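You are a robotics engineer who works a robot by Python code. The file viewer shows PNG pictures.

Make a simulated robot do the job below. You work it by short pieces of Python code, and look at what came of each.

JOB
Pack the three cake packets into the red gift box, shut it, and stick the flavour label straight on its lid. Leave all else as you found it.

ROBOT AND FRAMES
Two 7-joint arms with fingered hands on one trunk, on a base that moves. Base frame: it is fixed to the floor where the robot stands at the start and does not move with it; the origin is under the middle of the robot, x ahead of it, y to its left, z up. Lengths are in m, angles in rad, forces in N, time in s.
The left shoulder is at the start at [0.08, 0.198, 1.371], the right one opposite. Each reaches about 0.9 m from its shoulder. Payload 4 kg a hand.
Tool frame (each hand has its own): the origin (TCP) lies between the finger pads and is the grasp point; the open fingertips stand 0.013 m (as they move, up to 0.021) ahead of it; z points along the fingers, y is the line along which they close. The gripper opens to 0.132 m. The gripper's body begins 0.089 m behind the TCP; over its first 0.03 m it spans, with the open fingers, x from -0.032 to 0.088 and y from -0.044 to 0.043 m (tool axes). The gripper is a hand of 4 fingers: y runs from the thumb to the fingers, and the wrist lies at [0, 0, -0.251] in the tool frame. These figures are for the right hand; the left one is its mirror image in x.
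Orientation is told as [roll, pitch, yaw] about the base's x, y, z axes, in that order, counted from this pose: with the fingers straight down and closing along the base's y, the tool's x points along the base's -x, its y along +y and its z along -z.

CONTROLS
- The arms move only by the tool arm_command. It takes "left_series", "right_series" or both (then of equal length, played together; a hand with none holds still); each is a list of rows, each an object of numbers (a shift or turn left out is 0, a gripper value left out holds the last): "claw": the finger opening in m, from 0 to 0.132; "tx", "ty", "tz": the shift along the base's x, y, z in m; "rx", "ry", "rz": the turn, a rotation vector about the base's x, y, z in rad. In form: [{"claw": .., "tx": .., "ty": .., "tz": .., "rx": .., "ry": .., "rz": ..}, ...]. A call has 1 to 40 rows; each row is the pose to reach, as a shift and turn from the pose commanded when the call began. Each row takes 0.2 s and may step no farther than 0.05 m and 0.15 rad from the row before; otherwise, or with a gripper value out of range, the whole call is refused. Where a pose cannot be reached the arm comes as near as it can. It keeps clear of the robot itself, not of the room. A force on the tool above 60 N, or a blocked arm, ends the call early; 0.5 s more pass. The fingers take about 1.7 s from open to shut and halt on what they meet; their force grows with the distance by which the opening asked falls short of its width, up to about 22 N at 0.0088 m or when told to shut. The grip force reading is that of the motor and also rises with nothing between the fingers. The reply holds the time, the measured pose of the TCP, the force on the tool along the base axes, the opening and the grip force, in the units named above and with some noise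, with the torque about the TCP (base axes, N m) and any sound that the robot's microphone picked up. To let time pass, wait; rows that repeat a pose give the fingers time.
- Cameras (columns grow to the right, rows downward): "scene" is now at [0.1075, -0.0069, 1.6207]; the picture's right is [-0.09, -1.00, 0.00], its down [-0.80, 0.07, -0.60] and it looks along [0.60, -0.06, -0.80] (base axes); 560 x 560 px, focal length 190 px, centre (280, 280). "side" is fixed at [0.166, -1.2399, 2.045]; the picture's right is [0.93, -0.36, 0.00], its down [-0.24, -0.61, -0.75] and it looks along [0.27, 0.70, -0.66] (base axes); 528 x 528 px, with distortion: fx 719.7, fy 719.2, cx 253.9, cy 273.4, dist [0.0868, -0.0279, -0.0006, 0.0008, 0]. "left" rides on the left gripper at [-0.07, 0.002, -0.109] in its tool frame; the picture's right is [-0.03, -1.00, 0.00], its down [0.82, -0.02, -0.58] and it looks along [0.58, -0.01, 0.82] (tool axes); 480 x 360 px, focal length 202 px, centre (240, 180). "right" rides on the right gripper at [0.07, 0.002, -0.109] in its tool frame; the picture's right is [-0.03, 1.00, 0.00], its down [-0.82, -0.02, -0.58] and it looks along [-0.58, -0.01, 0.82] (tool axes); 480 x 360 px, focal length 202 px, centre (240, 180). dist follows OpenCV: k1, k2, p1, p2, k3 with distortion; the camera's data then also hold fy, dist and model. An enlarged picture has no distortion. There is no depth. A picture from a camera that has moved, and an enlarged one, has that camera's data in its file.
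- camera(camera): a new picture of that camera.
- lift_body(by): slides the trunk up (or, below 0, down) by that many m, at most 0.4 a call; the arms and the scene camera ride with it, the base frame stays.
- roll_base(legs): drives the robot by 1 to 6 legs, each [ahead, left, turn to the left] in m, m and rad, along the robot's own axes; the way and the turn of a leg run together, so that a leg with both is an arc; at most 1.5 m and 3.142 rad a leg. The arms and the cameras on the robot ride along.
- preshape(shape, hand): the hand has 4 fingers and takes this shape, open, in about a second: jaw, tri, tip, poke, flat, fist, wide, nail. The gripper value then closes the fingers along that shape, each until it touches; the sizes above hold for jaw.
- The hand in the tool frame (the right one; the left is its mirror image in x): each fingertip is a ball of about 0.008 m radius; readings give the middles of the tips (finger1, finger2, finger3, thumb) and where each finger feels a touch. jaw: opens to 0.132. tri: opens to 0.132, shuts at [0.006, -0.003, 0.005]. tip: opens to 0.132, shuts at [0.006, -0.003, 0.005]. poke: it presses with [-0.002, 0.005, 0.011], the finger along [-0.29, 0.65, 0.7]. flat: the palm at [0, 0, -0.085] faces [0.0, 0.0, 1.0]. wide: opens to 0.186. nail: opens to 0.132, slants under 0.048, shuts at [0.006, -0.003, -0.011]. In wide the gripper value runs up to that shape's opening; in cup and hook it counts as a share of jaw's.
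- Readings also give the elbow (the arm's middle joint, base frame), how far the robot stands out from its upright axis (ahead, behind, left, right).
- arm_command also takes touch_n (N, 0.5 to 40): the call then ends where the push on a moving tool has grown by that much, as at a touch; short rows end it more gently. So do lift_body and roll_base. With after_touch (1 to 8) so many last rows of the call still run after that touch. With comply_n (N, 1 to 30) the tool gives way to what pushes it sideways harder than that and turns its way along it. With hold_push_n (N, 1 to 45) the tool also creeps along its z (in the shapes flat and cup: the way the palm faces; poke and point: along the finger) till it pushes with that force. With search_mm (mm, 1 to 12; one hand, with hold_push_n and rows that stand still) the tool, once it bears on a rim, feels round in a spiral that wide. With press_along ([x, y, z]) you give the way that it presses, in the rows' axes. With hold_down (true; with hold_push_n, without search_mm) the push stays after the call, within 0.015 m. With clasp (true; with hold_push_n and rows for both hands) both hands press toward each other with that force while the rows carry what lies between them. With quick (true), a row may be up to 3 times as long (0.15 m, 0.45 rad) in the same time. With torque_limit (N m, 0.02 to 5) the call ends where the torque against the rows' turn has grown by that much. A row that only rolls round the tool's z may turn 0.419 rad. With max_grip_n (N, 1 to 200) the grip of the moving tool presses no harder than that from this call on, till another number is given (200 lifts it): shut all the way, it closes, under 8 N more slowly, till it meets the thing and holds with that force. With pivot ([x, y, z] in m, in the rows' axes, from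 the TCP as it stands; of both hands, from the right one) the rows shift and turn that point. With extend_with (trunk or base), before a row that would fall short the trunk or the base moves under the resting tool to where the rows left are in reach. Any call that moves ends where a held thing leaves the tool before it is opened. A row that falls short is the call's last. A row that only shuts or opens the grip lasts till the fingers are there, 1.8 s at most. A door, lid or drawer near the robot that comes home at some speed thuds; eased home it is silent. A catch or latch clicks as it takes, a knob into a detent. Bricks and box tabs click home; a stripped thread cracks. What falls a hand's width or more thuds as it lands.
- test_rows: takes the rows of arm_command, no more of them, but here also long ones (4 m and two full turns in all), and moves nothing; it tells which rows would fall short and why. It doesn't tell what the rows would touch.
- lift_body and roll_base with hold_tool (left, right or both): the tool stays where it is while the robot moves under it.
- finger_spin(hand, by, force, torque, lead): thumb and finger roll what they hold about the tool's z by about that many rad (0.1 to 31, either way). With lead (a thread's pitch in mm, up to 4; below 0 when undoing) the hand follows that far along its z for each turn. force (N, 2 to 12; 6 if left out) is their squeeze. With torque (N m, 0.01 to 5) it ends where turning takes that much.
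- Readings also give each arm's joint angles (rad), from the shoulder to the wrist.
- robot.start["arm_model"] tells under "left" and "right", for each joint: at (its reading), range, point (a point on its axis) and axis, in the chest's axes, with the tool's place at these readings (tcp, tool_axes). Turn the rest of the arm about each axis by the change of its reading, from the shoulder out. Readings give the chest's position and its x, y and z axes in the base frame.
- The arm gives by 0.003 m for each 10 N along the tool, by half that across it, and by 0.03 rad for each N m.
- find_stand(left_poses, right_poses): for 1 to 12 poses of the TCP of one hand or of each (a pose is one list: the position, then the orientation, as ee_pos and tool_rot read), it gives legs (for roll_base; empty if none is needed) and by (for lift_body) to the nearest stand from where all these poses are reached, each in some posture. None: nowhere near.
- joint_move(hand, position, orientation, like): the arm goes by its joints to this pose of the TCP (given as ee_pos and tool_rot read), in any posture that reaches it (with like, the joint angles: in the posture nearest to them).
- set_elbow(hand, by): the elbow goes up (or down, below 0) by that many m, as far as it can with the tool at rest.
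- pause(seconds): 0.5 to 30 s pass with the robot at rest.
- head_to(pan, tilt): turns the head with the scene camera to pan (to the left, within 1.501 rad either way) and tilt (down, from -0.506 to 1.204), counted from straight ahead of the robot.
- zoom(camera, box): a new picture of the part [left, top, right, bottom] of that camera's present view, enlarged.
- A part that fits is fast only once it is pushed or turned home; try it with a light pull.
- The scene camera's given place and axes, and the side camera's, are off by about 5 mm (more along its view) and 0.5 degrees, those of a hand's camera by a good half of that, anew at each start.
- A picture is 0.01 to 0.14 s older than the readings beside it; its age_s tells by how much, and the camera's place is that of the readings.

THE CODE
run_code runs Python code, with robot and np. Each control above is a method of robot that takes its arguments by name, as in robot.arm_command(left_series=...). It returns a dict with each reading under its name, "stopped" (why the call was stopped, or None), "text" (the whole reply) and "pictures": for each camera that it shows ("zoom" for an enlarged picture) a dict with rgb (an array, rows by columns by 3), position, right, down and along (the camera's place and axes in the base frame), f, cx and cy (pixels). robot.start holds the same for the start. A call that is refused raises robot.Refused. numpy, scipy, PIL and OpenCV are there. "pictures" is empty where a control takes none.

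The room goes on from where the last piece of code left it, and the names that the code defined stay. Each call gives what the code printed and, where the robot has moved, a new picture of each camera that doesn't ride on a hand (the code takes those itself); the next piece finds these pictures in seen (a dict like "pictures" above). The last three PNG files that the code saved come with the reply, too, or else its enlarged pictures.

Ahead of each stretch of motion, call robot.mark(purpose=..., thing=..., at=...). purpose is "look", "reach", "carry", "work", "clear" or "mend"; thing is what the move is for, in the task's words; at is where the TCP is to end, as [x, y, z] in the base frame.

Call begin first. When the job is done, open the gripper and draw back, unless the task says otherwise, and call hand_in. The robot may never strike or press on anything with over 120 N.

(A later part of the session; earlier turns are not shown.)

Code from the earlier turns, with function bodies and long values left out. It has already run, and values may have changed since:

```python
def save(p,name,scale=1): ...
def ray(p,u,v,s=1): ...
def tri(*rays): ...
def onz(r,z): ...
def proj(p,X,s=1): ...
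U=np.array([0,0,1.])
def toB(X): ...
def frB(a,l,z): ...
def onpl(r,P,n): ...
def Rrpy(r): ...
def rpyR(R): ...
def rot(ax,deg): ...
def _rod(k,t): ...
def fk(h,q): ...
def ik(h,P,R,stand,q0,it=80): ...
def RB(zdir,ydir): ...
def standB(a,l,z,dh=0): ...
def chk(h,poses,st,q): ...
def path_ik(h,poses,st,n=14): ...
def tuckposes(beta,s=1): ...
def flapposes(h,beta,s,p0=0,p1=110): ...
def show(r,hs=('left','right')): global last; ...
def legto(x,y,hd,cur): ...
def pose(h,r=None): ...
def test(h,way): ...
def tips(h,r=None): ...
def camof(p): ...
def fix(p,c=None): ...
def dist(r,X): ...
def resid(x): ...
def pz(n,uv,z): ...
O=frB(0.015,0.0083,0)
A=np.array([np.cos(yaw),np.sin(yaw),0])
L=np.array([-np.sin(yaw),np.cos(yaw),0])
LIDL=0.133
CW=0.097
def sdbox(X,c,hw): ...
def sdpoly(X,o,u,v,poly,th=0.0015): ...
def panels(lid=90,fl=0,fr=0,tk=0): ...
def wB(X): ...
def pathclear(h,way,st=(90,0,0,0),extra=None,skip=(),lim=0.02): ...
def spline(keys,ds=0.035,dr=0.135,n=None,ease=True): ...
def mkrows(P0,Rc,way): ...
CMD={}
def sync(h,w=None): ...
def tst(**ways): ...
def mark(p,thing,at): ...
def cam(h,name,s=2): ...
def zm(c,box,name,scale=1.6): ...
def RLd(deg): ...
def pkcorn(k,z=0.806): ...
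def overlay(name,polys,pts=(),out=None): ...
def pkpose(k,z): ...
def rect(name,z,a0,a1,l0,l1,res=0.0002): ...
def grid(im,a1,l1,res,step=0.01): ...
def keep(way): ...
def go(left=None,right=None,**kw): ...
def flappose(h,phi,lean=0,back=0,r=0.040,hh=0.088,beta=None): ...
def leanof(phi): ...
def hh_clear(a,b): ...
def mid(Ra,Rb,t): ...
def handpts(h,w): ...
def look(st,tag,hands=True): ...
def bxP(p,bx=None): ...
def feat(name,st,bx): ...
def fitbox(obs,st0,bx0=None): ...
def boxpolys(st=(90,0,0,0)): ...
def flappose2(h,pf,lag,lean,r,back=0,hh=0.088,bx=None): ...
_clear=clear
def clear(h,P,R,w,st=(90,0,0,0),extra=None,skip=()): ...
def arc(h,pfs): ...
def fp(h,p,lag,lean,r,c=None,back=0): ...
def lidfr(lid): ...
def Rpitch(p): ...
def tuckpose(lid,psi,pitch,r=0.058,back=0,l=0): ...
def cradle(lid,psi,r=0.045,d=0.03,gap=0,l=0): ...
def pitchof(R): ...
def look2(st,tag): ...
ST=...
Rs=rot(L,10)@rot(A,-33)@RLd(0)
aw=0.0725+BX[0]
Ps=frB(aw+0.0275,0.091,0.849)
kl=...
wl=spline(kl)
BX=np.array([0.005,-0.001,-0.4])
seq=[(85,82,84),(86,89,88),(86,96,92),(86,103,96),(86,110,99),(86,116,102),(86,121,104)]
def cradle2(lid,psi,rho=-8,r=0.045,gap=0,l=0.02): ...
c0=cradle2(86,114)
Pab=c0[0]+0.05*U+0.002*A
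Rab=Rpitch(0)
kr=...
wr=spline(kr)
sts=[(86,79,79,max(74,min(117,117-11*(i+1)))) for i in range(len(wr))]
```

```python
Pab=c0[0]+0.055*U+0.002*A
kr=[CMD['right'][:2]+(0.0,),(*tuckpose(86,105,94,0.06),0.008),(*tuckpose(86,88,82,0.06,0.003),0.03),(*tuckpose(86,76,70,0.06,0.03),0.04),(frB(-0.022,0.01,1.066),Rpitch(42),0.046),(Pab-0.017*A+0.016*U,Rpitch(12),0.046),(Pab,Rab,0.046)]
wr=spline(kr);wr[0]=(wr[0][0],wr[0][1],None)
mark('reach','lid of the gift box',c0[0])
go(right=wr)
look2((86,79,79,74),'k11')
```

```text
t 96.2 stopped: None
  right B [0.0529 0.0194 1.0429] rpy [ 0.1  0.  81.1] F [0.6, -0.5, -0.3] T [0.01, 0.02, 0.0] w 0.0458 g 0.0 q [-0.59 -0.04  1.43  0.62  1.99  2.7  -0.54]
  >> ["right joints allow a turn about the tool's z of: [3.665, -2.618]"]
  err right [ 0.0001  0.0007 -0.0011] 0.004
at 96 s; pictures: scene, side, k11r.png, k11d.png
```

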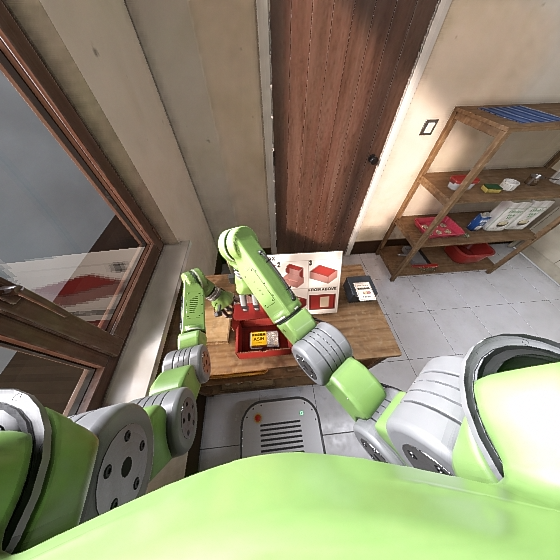

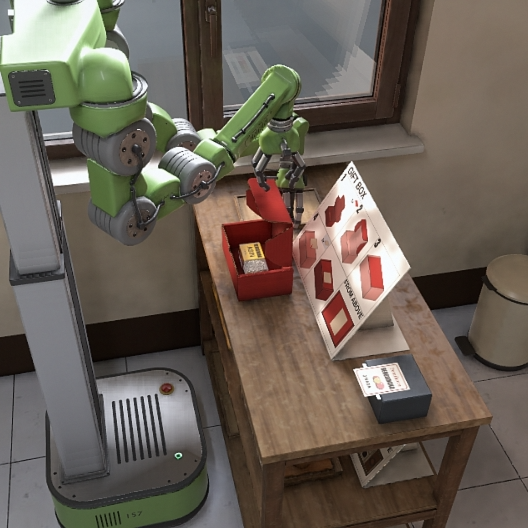

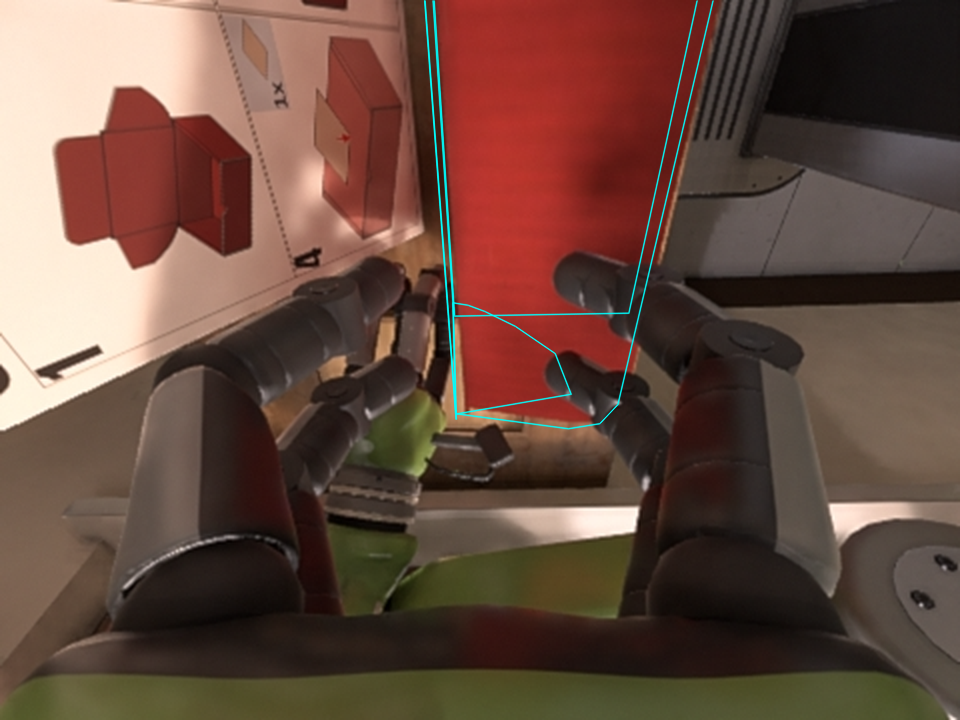

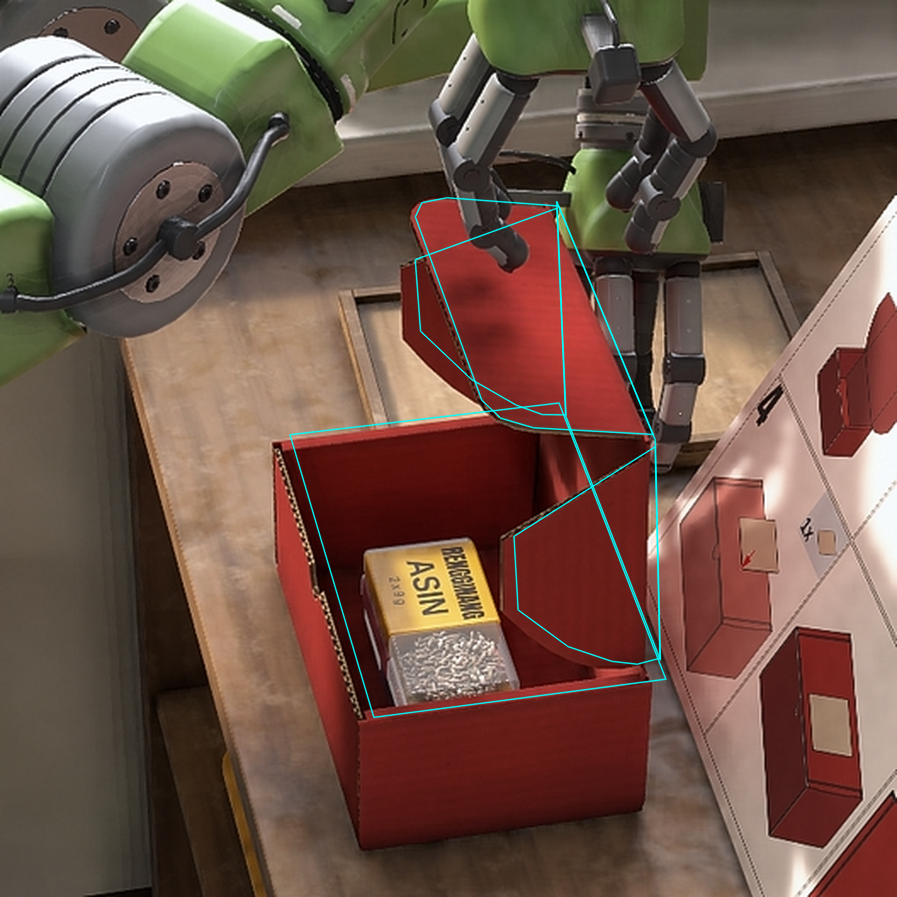

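```python
zm('scene',[205,270,315,380],'k11s');cam('left','k11l');zm('side',[205,165,315,305],'k11e',1.7)
BX,ST=fitbox([('k11d','FL',(273,444)),('k11d','FR',(359,720)),('k11d','FRb',(360,849)),('k11d','BR',(650,681)),('k11d','lidR',(649,439)),('k11d','Rt',(501,537)),('k11d','lidL',(553,208)),('k11d','Lt',(401,266))],(88,79,79,76))
overlay('k11s',boxpolys(ST));overlay('k11e',boxpolys(ST));cam('right','k11r');overlay('k11r',boxpolys(ST))
```

```text
box [-3.  -2.9 -0.1] lid,fl,fr,tk [87.7 83.3 79.7 76. ] res [2.5 1.1 1.9 1.  1.5 1.6 3.3 1.9]
at 96 s; pictures: k11s.png, k11e.png, k11r.png
```

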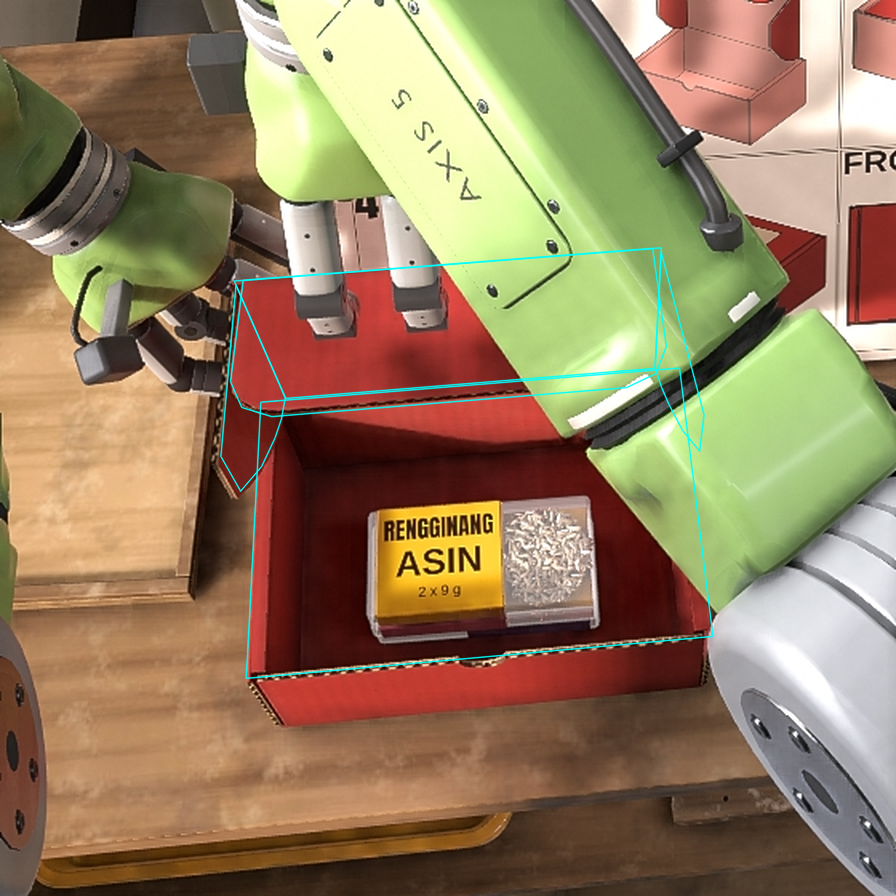

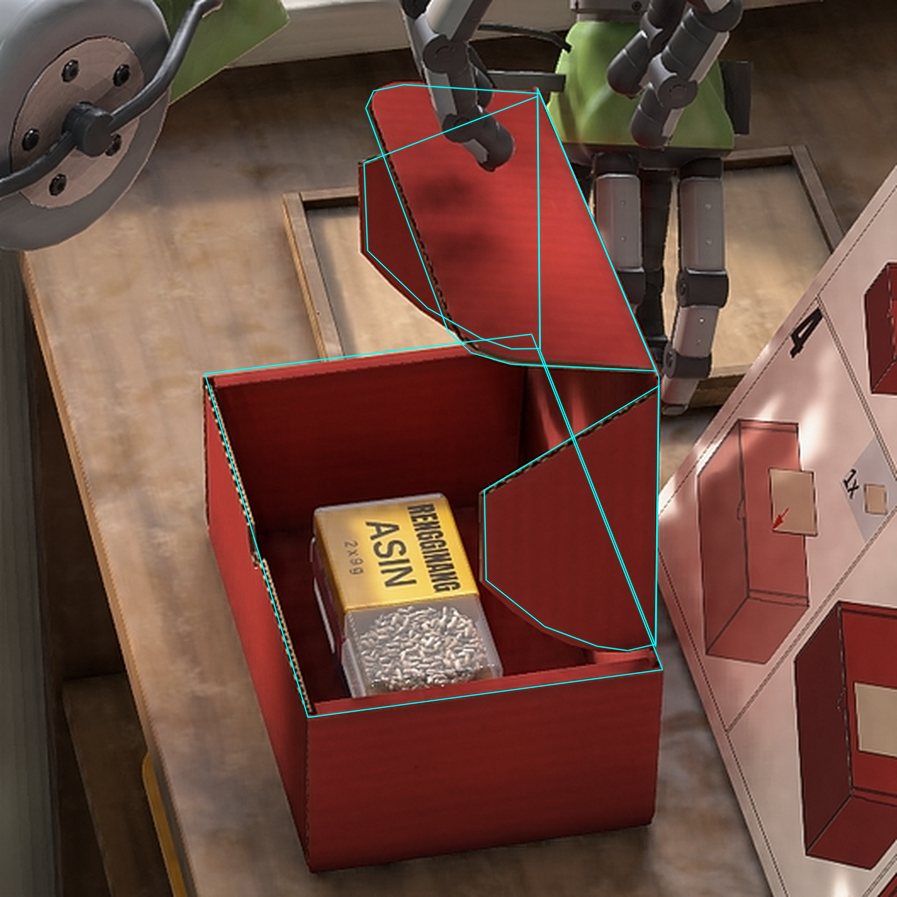

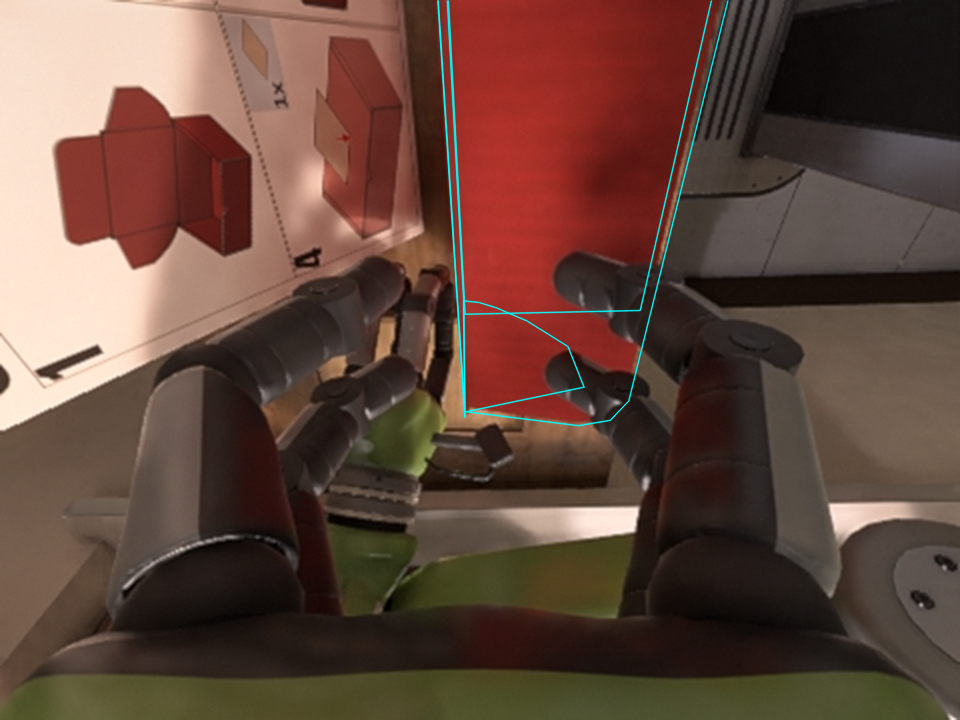

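```python
c0=cradle2(87,112,-4)
Pl=CMD['left'][0]-0.0075*A-0.002*L
n_=6
wr=spline([CMD['right'],(c0[0]+0.028*U+0.002*A,Rpitch(0),0.046),(c0[0]+0.001*A,c0[1],0.046)],n=n_)
wr=[(a,b,0.046 if i<n_-1 else 0.041) for i,(a,b,c) in enumerate(wr)]
wl=[(CMD['left'][0]+(Pl-CMD['left'][0])*min(1,(i+1)/3),CMD['left'][1],None) for i in range(len(wr))]
mark('work','lid of the gift box',cradle2(28,114)[0])
go(left=wl,right=wr)
look2((86,79,79,111),'k12')
wr=[cradle2(a,113,float(np.interp(a,[60,87],[-10,-4])))[:2]+(None,) for a in (84,80,76,72,68,64,60)]
go(right=wr,touch_n=6);show(last,('left',))
look2((60,85,85,112),'k13');zm('scene',[205,270,315,380],'k13s');overlay('k13s',boxpolys((60,85,85,112)))
```

```text
t 97.9 stopped: None
  left B [0.0981 0.0898 0.8464] rpy [ 32.9 -10.2 171.3] F [0.5, -0.2, 1.0] T [0.01, -0.04, 0.02] w 0.0048 g 0.1 q [0.14 0.24 0.34 1.03 2.84 2.33 0.7 ]
  right B [0.0444 0.0162 0.9936] rpy [ 1.2  0.1 81.1] F [-0.8, -0.4, 4.4] T [0.02, 0.09, 0.01] w 0.0348 g 0.1 q [-0.59 -0.08  1.3   0.72  2.13  2.55 -0.42]
  right_touch [[0.0169, 0.0198, 0.0125], [-0.0198, 0.0195, 0.012], None, None]
  >> ["left joints allow a turn about the tool's z of: [3.665, -2.269]", "right joints allow a turn about the tool's z of: [3.665, -2.793]"]
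  err left [ 0.0006  0.0008 -0.0026] 0.004
  err right [-0.0008 -0.0009  0.0007] 0.004
t 101.3 stopped: stopped in row 7 (right hand): the force on the tool changed by as much as was asked; the commanded pose now lies on the row's line, as far along as the tool got
  right B [-0.0018  0.0178  0.9726] rpy [-17.5  -0.3  81.5] F [-0.2, 0.0, 4.5] T [0.01, 0.04, -0.04] w 0.0362 g 4.1 q [-0.79 -0.5   1.28  1.22  2.14  2.21 -0.05]
  right_touch [[0.0147, 0.022, 0.0136], [-0.0225, 0.0228, 0.0135], [-0.0178, -0.0184, 0.0053], [0.019, -0.0193, 0.0053]]
  >> ["right joints allow a turn about the tool's z of: [3.491, -2.967]", "stopped in row 7 (right hand): the force on the tool changed by as much as was asked; the commanded pose now lies on the row's line, as far along as the tool got"]
  err right [0.0066 0.0006 0.0075] 0.044
t 101.3 stopped: stopped in row 7 (right hand): the force on the tool changed by as much as was asked; the commanded pose now lies on the row's line, as far along as the tool got
  left B [0.0983 0.0893 0.8468] rpy [ 32.9 -10.2 171.3] F [0.4, -0.9, -0.1] T [0.02, -0.01, 0.03] w 0.0048 g 0.1 q [0.14 0.25 0.33 1.04 2.84 2.33 0.7 ]
  right_touch [[0.0147, 0.022, 0.0136], [-0.0225, 0.0228, 0.0135], [-0.0178, -0.0184, 0.0053], [0.019, -0.0193, 0.0053]]
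at 101 s; pictures: scene, side, k13r.png, k13d.png, k13s.png
```

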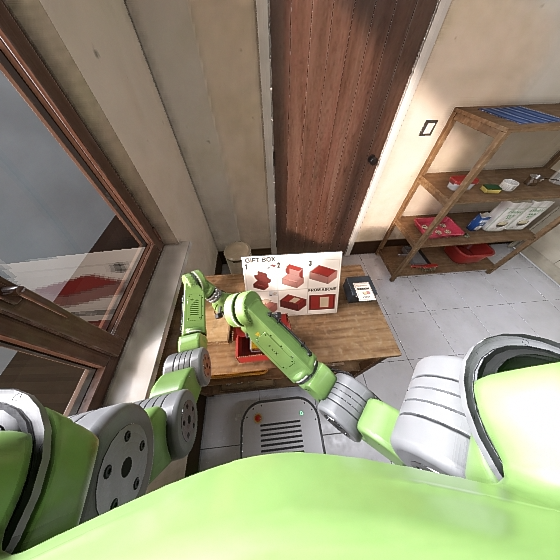

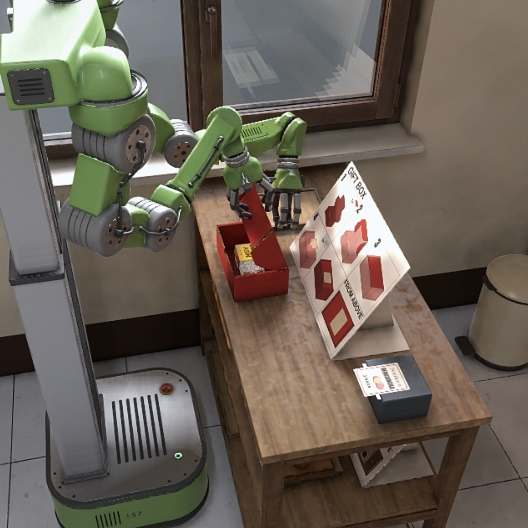

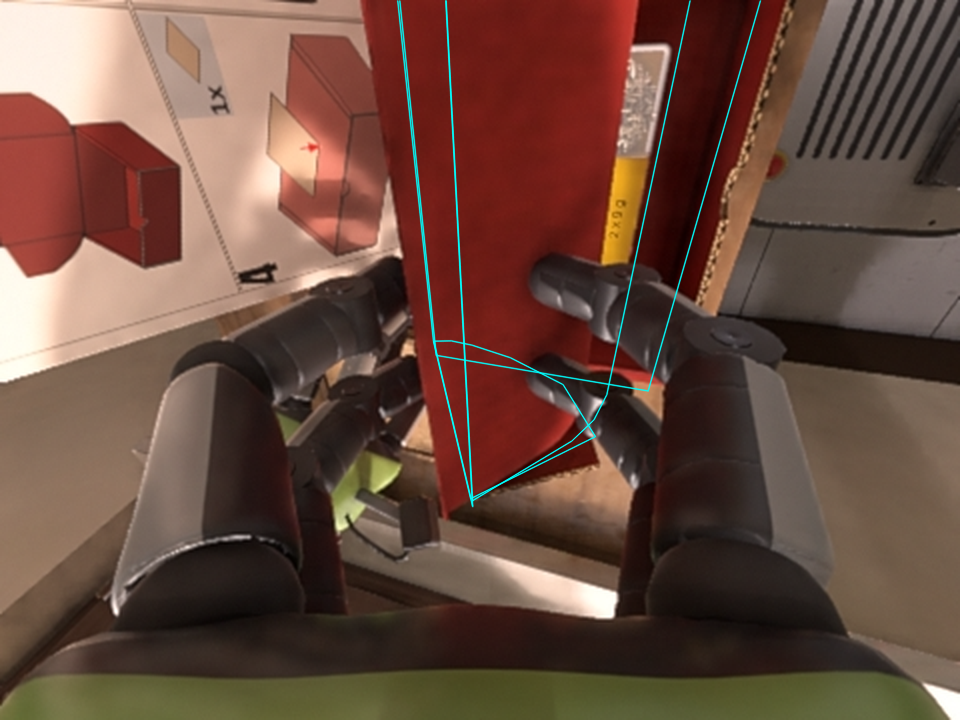

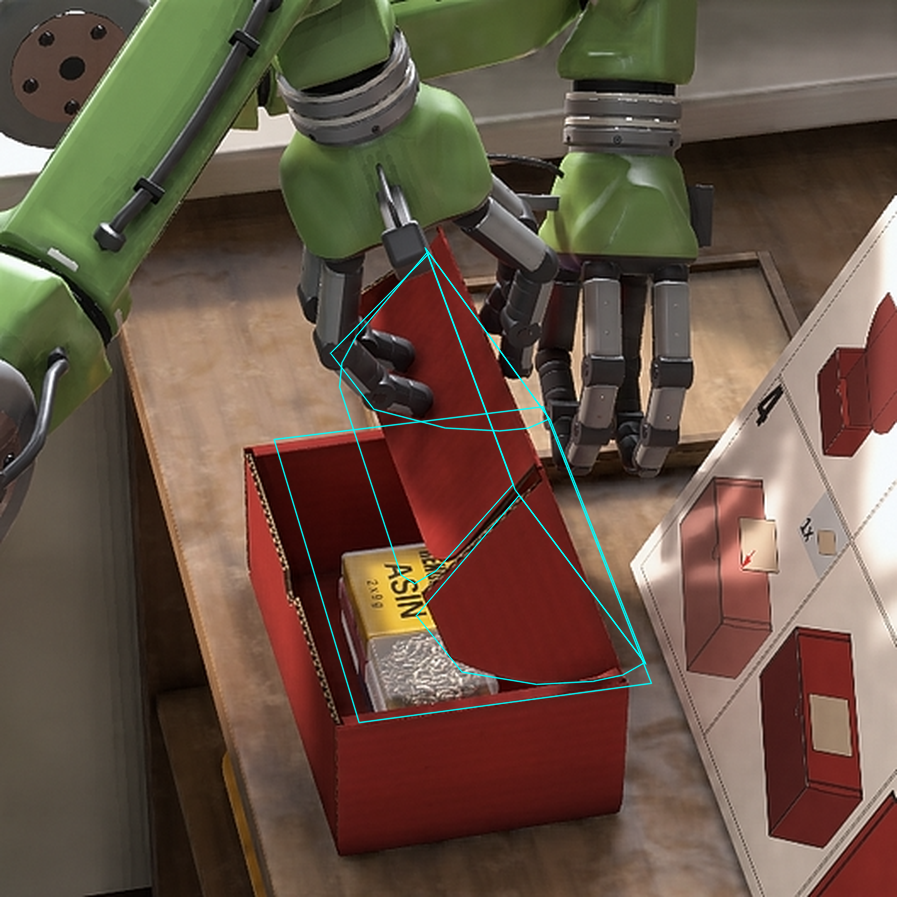

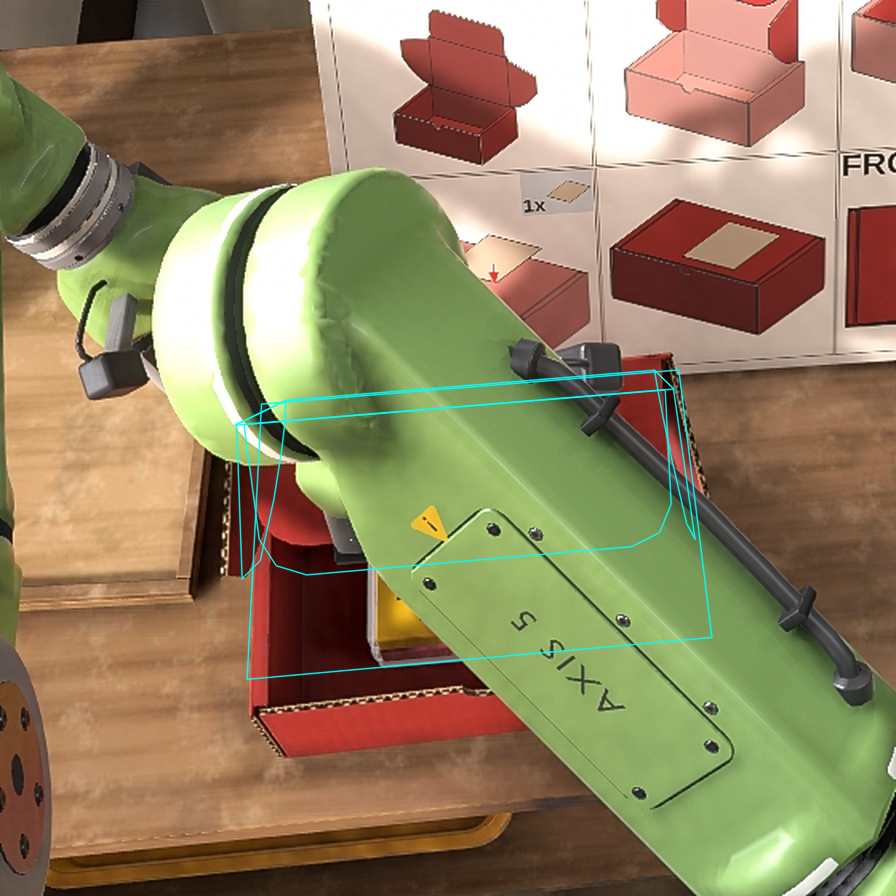

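```python
BX,ST=fitbox([('k13d','FL',(245,450)),('k13d','FR',(336,725)),('k13d','FRb',(339,855)),('k13d','BR',(629,683)),('k13d','lidR',(541,468)),('k13d','Rt',(424,592)),('k13d','lidL',(442,229)),('k13s','FL',(249,714)),('k13s','FLb',(287,758)),('k13s','lidR',(671,354)),('k13r','Lt',(597,464)),('k13r','lidL',(447,515)),('k13s','Lt',(223,574))],(70,79,79,118))
zm('side',[240,245,300,300],'z1',1.7);cam('left','z2');zm('left',[130,0,330,150],'z3',2);
```

```text
box [-15.8  -3.9   1.2] lid,fl,fr,tk [ 70.5  81.8  80.3 118. ] res [2.  2.1 2.2 1.  0.6 0.2 1.3 1.  2.4 0.6 2.7 2.7 2.4]
at 101 s; pictures: z1.png, z2.png, z3.png
```

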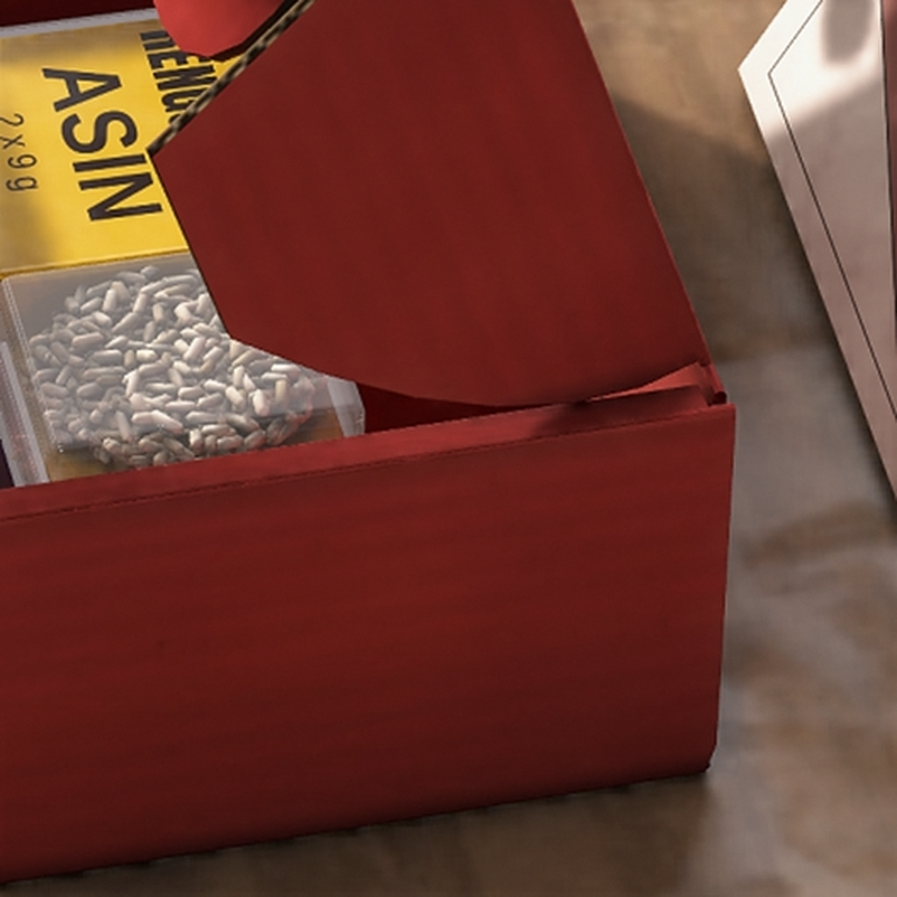

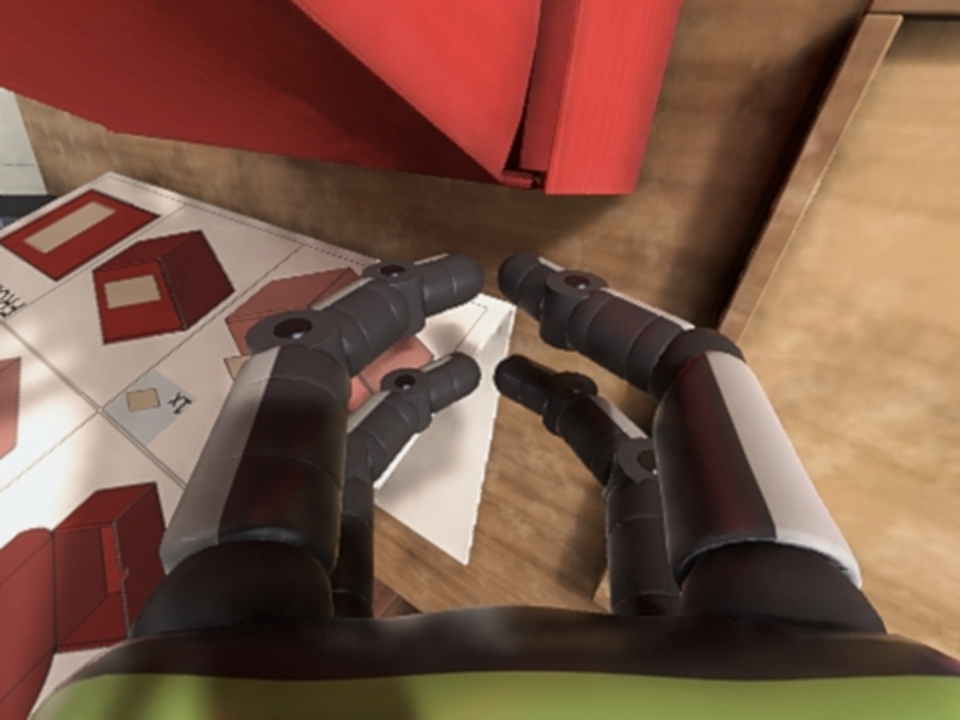

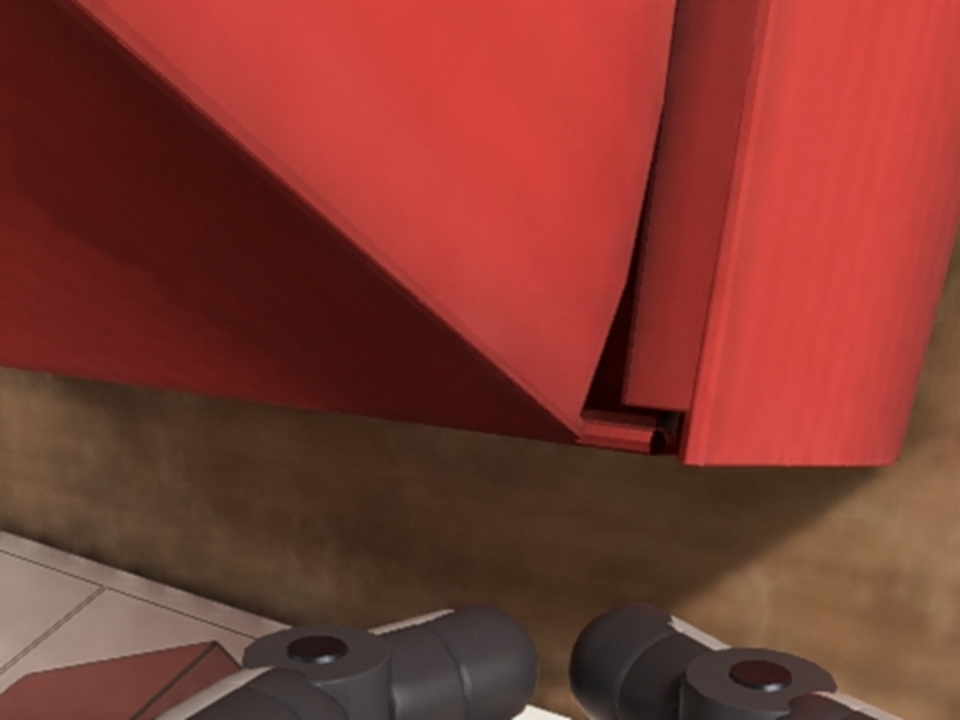

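```python
r=robot.pause(seconds=0.6);show(r)
zm('scene',[225,315,255,345],'z4');overlay('z4',boxpolys((70.5,79,79,118))[1:2]+boxpolys((70.5,85,85,118))[1:2])
zm('scene',[275,308,305,338],'z5');overlay('z5',boxpolys((70.5,79,79,118))[2:3]+boxpolys((70.5,85,85,118))[2:3])
zm('side',[255,268,295,292],'z6',1.7);
```

```text
t 101.9 stopped: None
  left B [0.098  0.0894 0.8469] rpy [ 32.9 -10.2 171.3] F [-0.6, 0.2, -0.2] T [0.0, 0.0, 0.02] w 0.0048 g 0.0 q [0.14 0.25 0.33 1.04 2.84 2.33 0.7 ]
  right B [-0.0023  0.016   0.9719] rpy [-16.8  -0.4  81.5] F [-0.5, -0.6, 4.1] T [0.05, 0.07, 0.01] w 0.0393 g 1.4 q [-0.78 -0.5   1.28  1.21  2.14  2.22 -0.06]
  right_touch [None, [-0.0214, 0.0252, 0.0131], [-0.0181, -0.0193, 0.0045], None]
at 102 s; pictures: scene, side, z4.png, z5.png, z6.png
```

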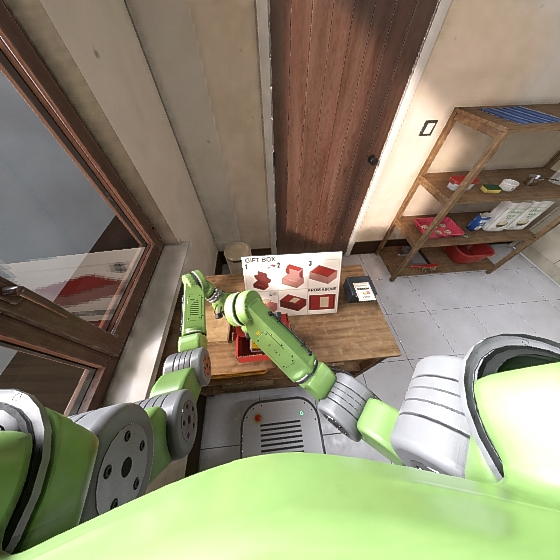

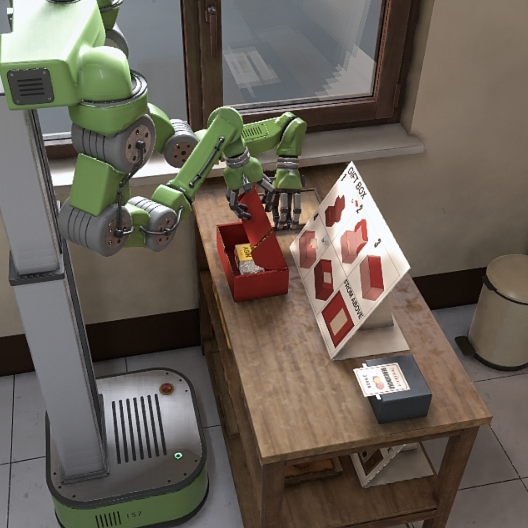

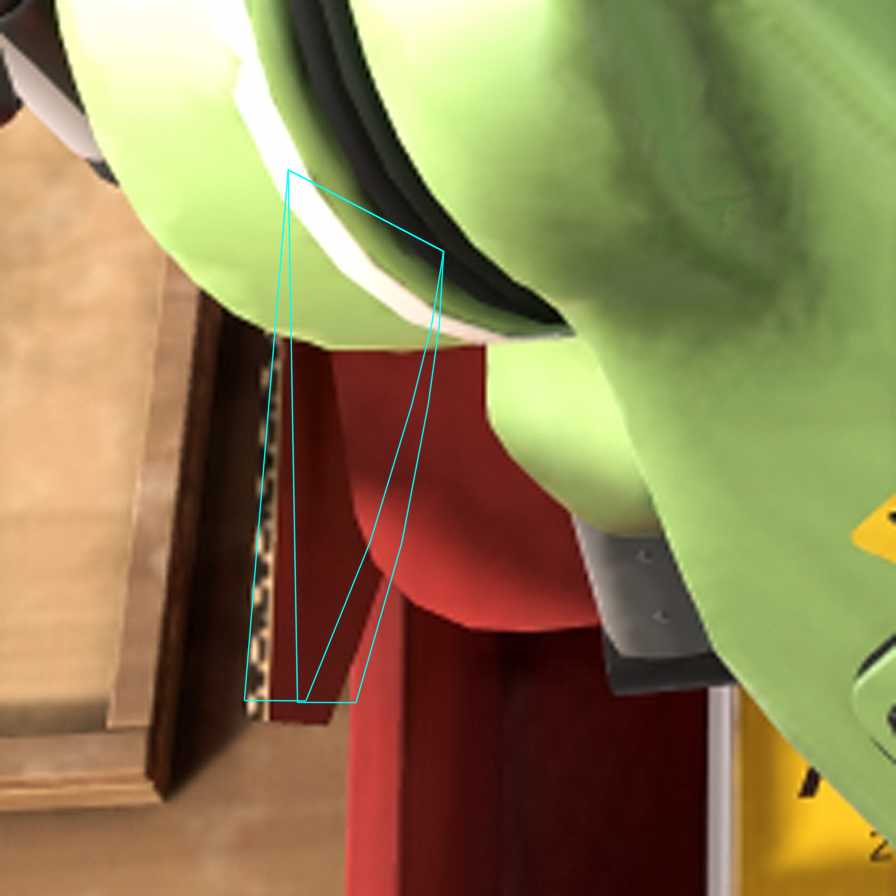

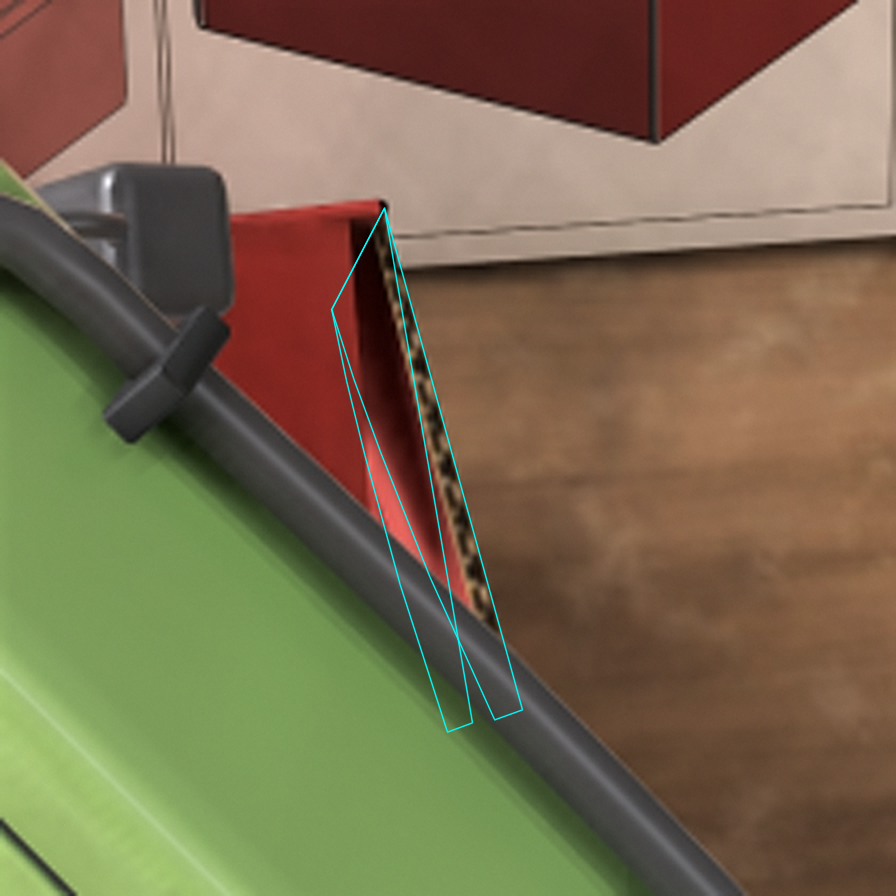

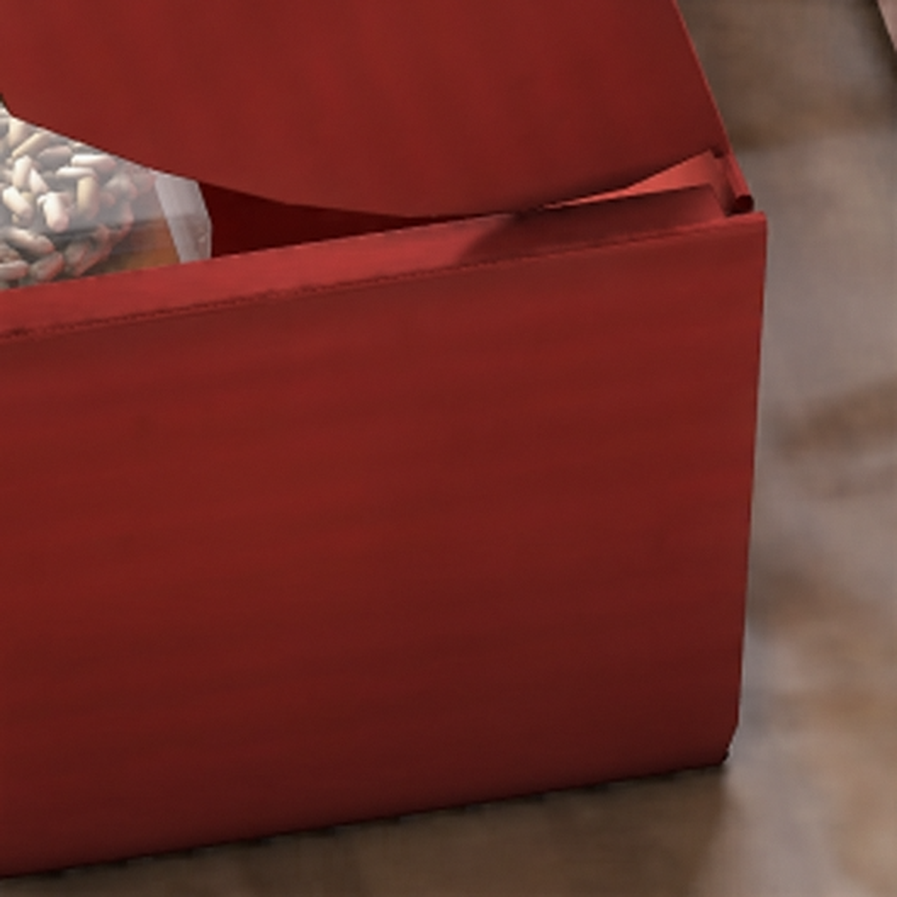

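```python
def vpose(h,lid,phi,r=0.052,hh=0.06,beta=33,lean=0,gap=0.002,out=0):
    g=1 if h=='left' else -1;H,e,n=lidfr(lid);Lb=np.cross(n,e);Lb*=np.sign(Lb@L);ph=np.radians(phi)
    t=g*np.cos(ph)*Lb+np.sin(ph)*n;o=g*np.sin(ph)*Lb-np.cos(ph)*n
    B1=H+g*CW*Lb+hh*e+r*t+0.0095*o+g*out*Lb
    b=np.radians(beta);z=-g*np.sin(b)*Lb-np.cos(b)*e;y=n;R=np.column_stack([np.cross(y,z),y,z])@rot([1,0,0],-lean)
    s=((B1-H)@n+0.0095+gap)/(R[:,1]@n)
    xin=g*R[:,0]
    return B1-R[:,1]*s/2-0.018*xin-0.005*R[:,2],R,float(s-0.016)
for phi in (80,100,120,134):
    for h in ('left','right'):
        v=vpose(h,86,phi);print(h,phi,np.round(toB(v[0]),3),round(v[2],4),{k:round(x,4) for k,x in clear(h,*v,(86,phi,phi,77)).items() if x<0.02})
for beta,lean in ((33,0),(33,8),(30,0)):
    print(beta,lean)
    wr=[(frB(0.03,0.015,1.05),Rpitch(0),None),(frB(0.03,-0.16,1.03),vpose('right',86,80,beta=20)[1],None)]+[vpose('right',86,p,beta=beta,lean=lean,out=o) for p,o in ((80,0.015),(100,0),(134,0))]
    wl=[(frB(0.09,0.17,0.9),mid(CMD['left'][1],vpose('left',86,80)[1],0.3),None),(frB(0.05,0.18,0.92),mid(CMD['left'][1],vpose('left',86,80)[1],0.7),None)]+[vpose('left',86,p,beta=beta,lean=lean,out=o) for p,o in ((80,0.015),(100,0),(134,0))]
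    tst(left=wl,right=wr)
```

```text
left 80 [0.03  0.13  0.919] 0.0451 {'lid': 0.0125, 'flapL': -0.0001}
right 80 [ 0.036 -0.136  0.919] 0.0451 {'lid': 0.0122, 'flapR': 0.0}
left 100 [0.029 0.112 0.919] 0.0484 {'lid': 0.0001, 'flapL': 0.0001}
right 100 [ 0.034 -0.118  0.919] 0.0484 {'lid': 0.0041, 'flapR': -0.0007}
left 120 [0.031 0.094 0.919] 0.0453 {'lid': 0.0003, 'flapL': 0.0012}
right 120 [ 0.035 -0.1    0.919] 0.0453 {'lid': 0.0037, 'flapR': -0.0012}
left 134 [0.034 0.083 0.919] 0.0395 {'lid': 0.0002, 'flapL': 0.0002, 'tuck': 0.0135}
right 134 [ 0.038 -0.088  0.919] 0.0395 {'lid': 0.0034, 'flapR': -0.0014, 'tuck': 0.0127}
33 0
every row is in reach
33 8
every row is in reach
30 0
every row is in reach
at 102 s; pictures: scene, side
```

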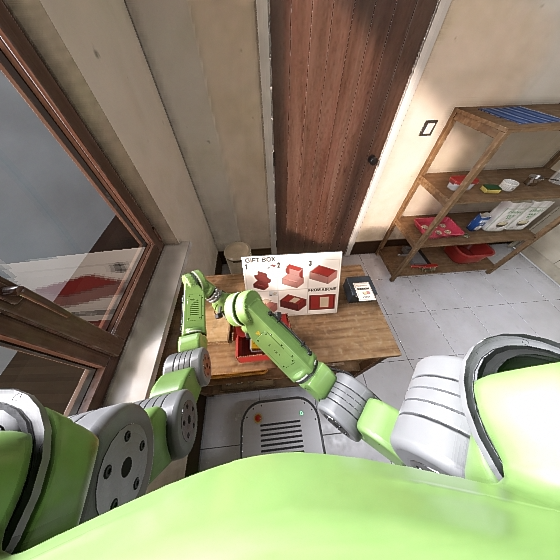

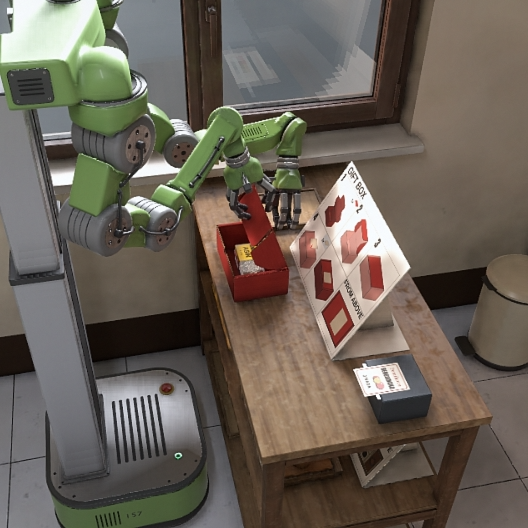

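```python
def clear(h,P,R,w,st=(90,0,0,0),extra=None,skip=()):
    Q=rot(U,-BX[2]);P2=O+Q@(P-BX[0]*A-BX[1]*L-O)
    d=_clear(h,P2,Q@R,w,st,extra,skip);d2=_clear(h,P,R,w,st,extra,skip)
    for k in ('table','sill','disp','card'):
        if k in d: d[k]=d2[k]
    return d
sync('right',0.041);sync('left',0.004)
vr=vpose('right',86,80,out=0.016,gap=0.004);vl=vpose('left',86,80,out=0.016,gap=0.004)
R1=Rpitch(4)
kr=[CMD['right'],(frB(0.012,0.016,0.992),Rpitch(11),0.041),(frB(0.024,0.014,1.018),R1,0.052),(frB(0.026,-0.02,1.052),R1,0.052),(frB(0.028,-0.11,1.052),mid(R1,vr[1],0.35),0.052),(frB(0.032,-0.172,0.985),mid(R1,vr[1],0.8),0.052),(vr[0],vr[1],0.052)]
wr=spline(kr)
Rl0=CMD['left'][1]
kl=[CMD['left'],(frB(0.1,0.135,0.872),mid(Rl0,vl[1],0.05),0.004),(frB(0.075,0.185,0.905),mid(Rl0,vl[1],0.4),0.03),(frB(0.04,0.18,0.92),mid(Rl0,vl[1],0.85),0.052),(vl[0],vl[1],0.052)]
wl=spline(kl,n=len(wr));wr=spline(kr,n=len(wl))
pathclear('left',wl,(86,80,80,77));pathclear('right',wr[4:],(86,80,80,77));print(min(hh_clear(a,b) for a,b in zip(wl,wr)));tst(left=wl,right=wr)
print([np.round(toB(x[0]),3) for x in wr[:6]])
```

```text
left 14 rows; near: {'lid': (0.0196, 0), 'flapL': (0.0153, 13)}
right 10 rows; near: {'flapR': (0.0153, 9)}
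0.0888005931743022
every row is in reach
[array([0.007, 0.016, 0.984]), array([0.02 , 0.016, 1.006]), array([0.024, 0.009, 1.029]), array([ 0.026, -0.013,  1.05 ]), array([ 0.027, -0.038,  1.052]), array([ 0.027, -0.067,  1.052])]
at 102 s; pictures: scene, side
```

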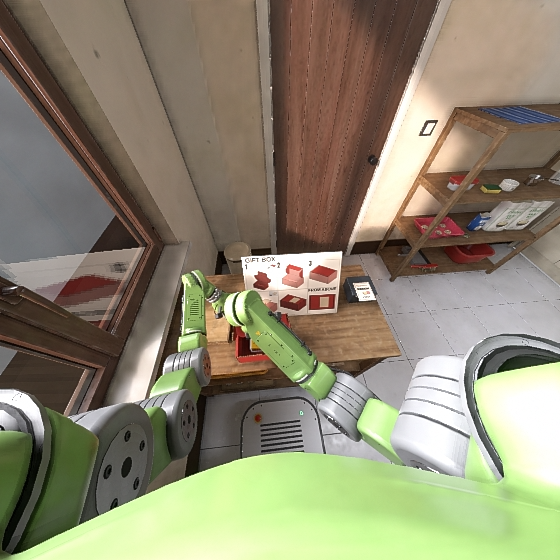

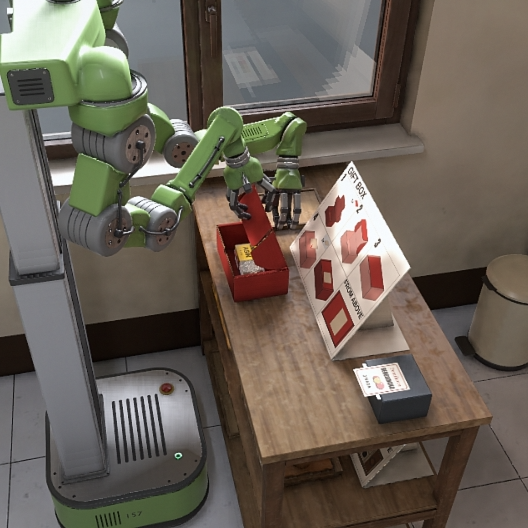

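```python
pre=[(frB(0.003,0.016,0.979),Rpitch(15),None),(frB(0.009,0.016,0.988),Rpitch(12),None),(frB(0.016,0.016,0.999),Rpitch(8),0.048),(frB(0.022,0.016,1.012),Rpitch(5),0.052)]
wr2=pre+[(frB(0.024,0.012,1.032),R1,0.052)]+wr[3:]
wl2=spline(kl,n=len(wr2));wl2=[(a,b,None if c<0.008 else c) for a,b,c in wl2]
mark('mend','side flaps of the gift box',vpose('right',86,134)[0])
go(left=wl2,right=wr2)
zm('scene',[205,270,315,380],'k14s');cam('left','k14l');cam('right','k14r');zm('side',[190,140,320,310],'k14d',1.7)
for n in ('k14d','k14l','k14r','k14s'): overlay(n,boxpolys((86,80,80,78)))
```

```text
t 106.0 stopped: None
  left B [0.0299 0.1449 0.9182] rpy [-4.6 32.8 79.8] F [0.0, 0.1, -0.4] T [0.02, 0.0, -0.03] w 0.0517 g 0.0 q [ 0.35 -0.38  0.98  1.27  2.74  2.54 -1.16]
  right B [ 0.0356 -0.1511  0.9184] rpy [ -4.5 -32.5  84.7] F [-0.3, -0.7, 0.4] T [0.03, 0.01, 0.03] w 0.0523 g 0.1 q [ 0.14 -0.4   0.94  1.35  2.85  2.37 -0.87]
  >> ["left joints allow a turn about the tool's z of: [1.92, -4.189]", "right joints allow a turn about the tool's z of: [3.84, -2.094]"]
  err left [-0.0009 -0.0014 -0.0008] 0.005
  err right [-0.0016  0.0009 -0.0006] 0.008
at 106 s; pictures: scene, side, k14l.png, k14r.png, k14s.png
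```

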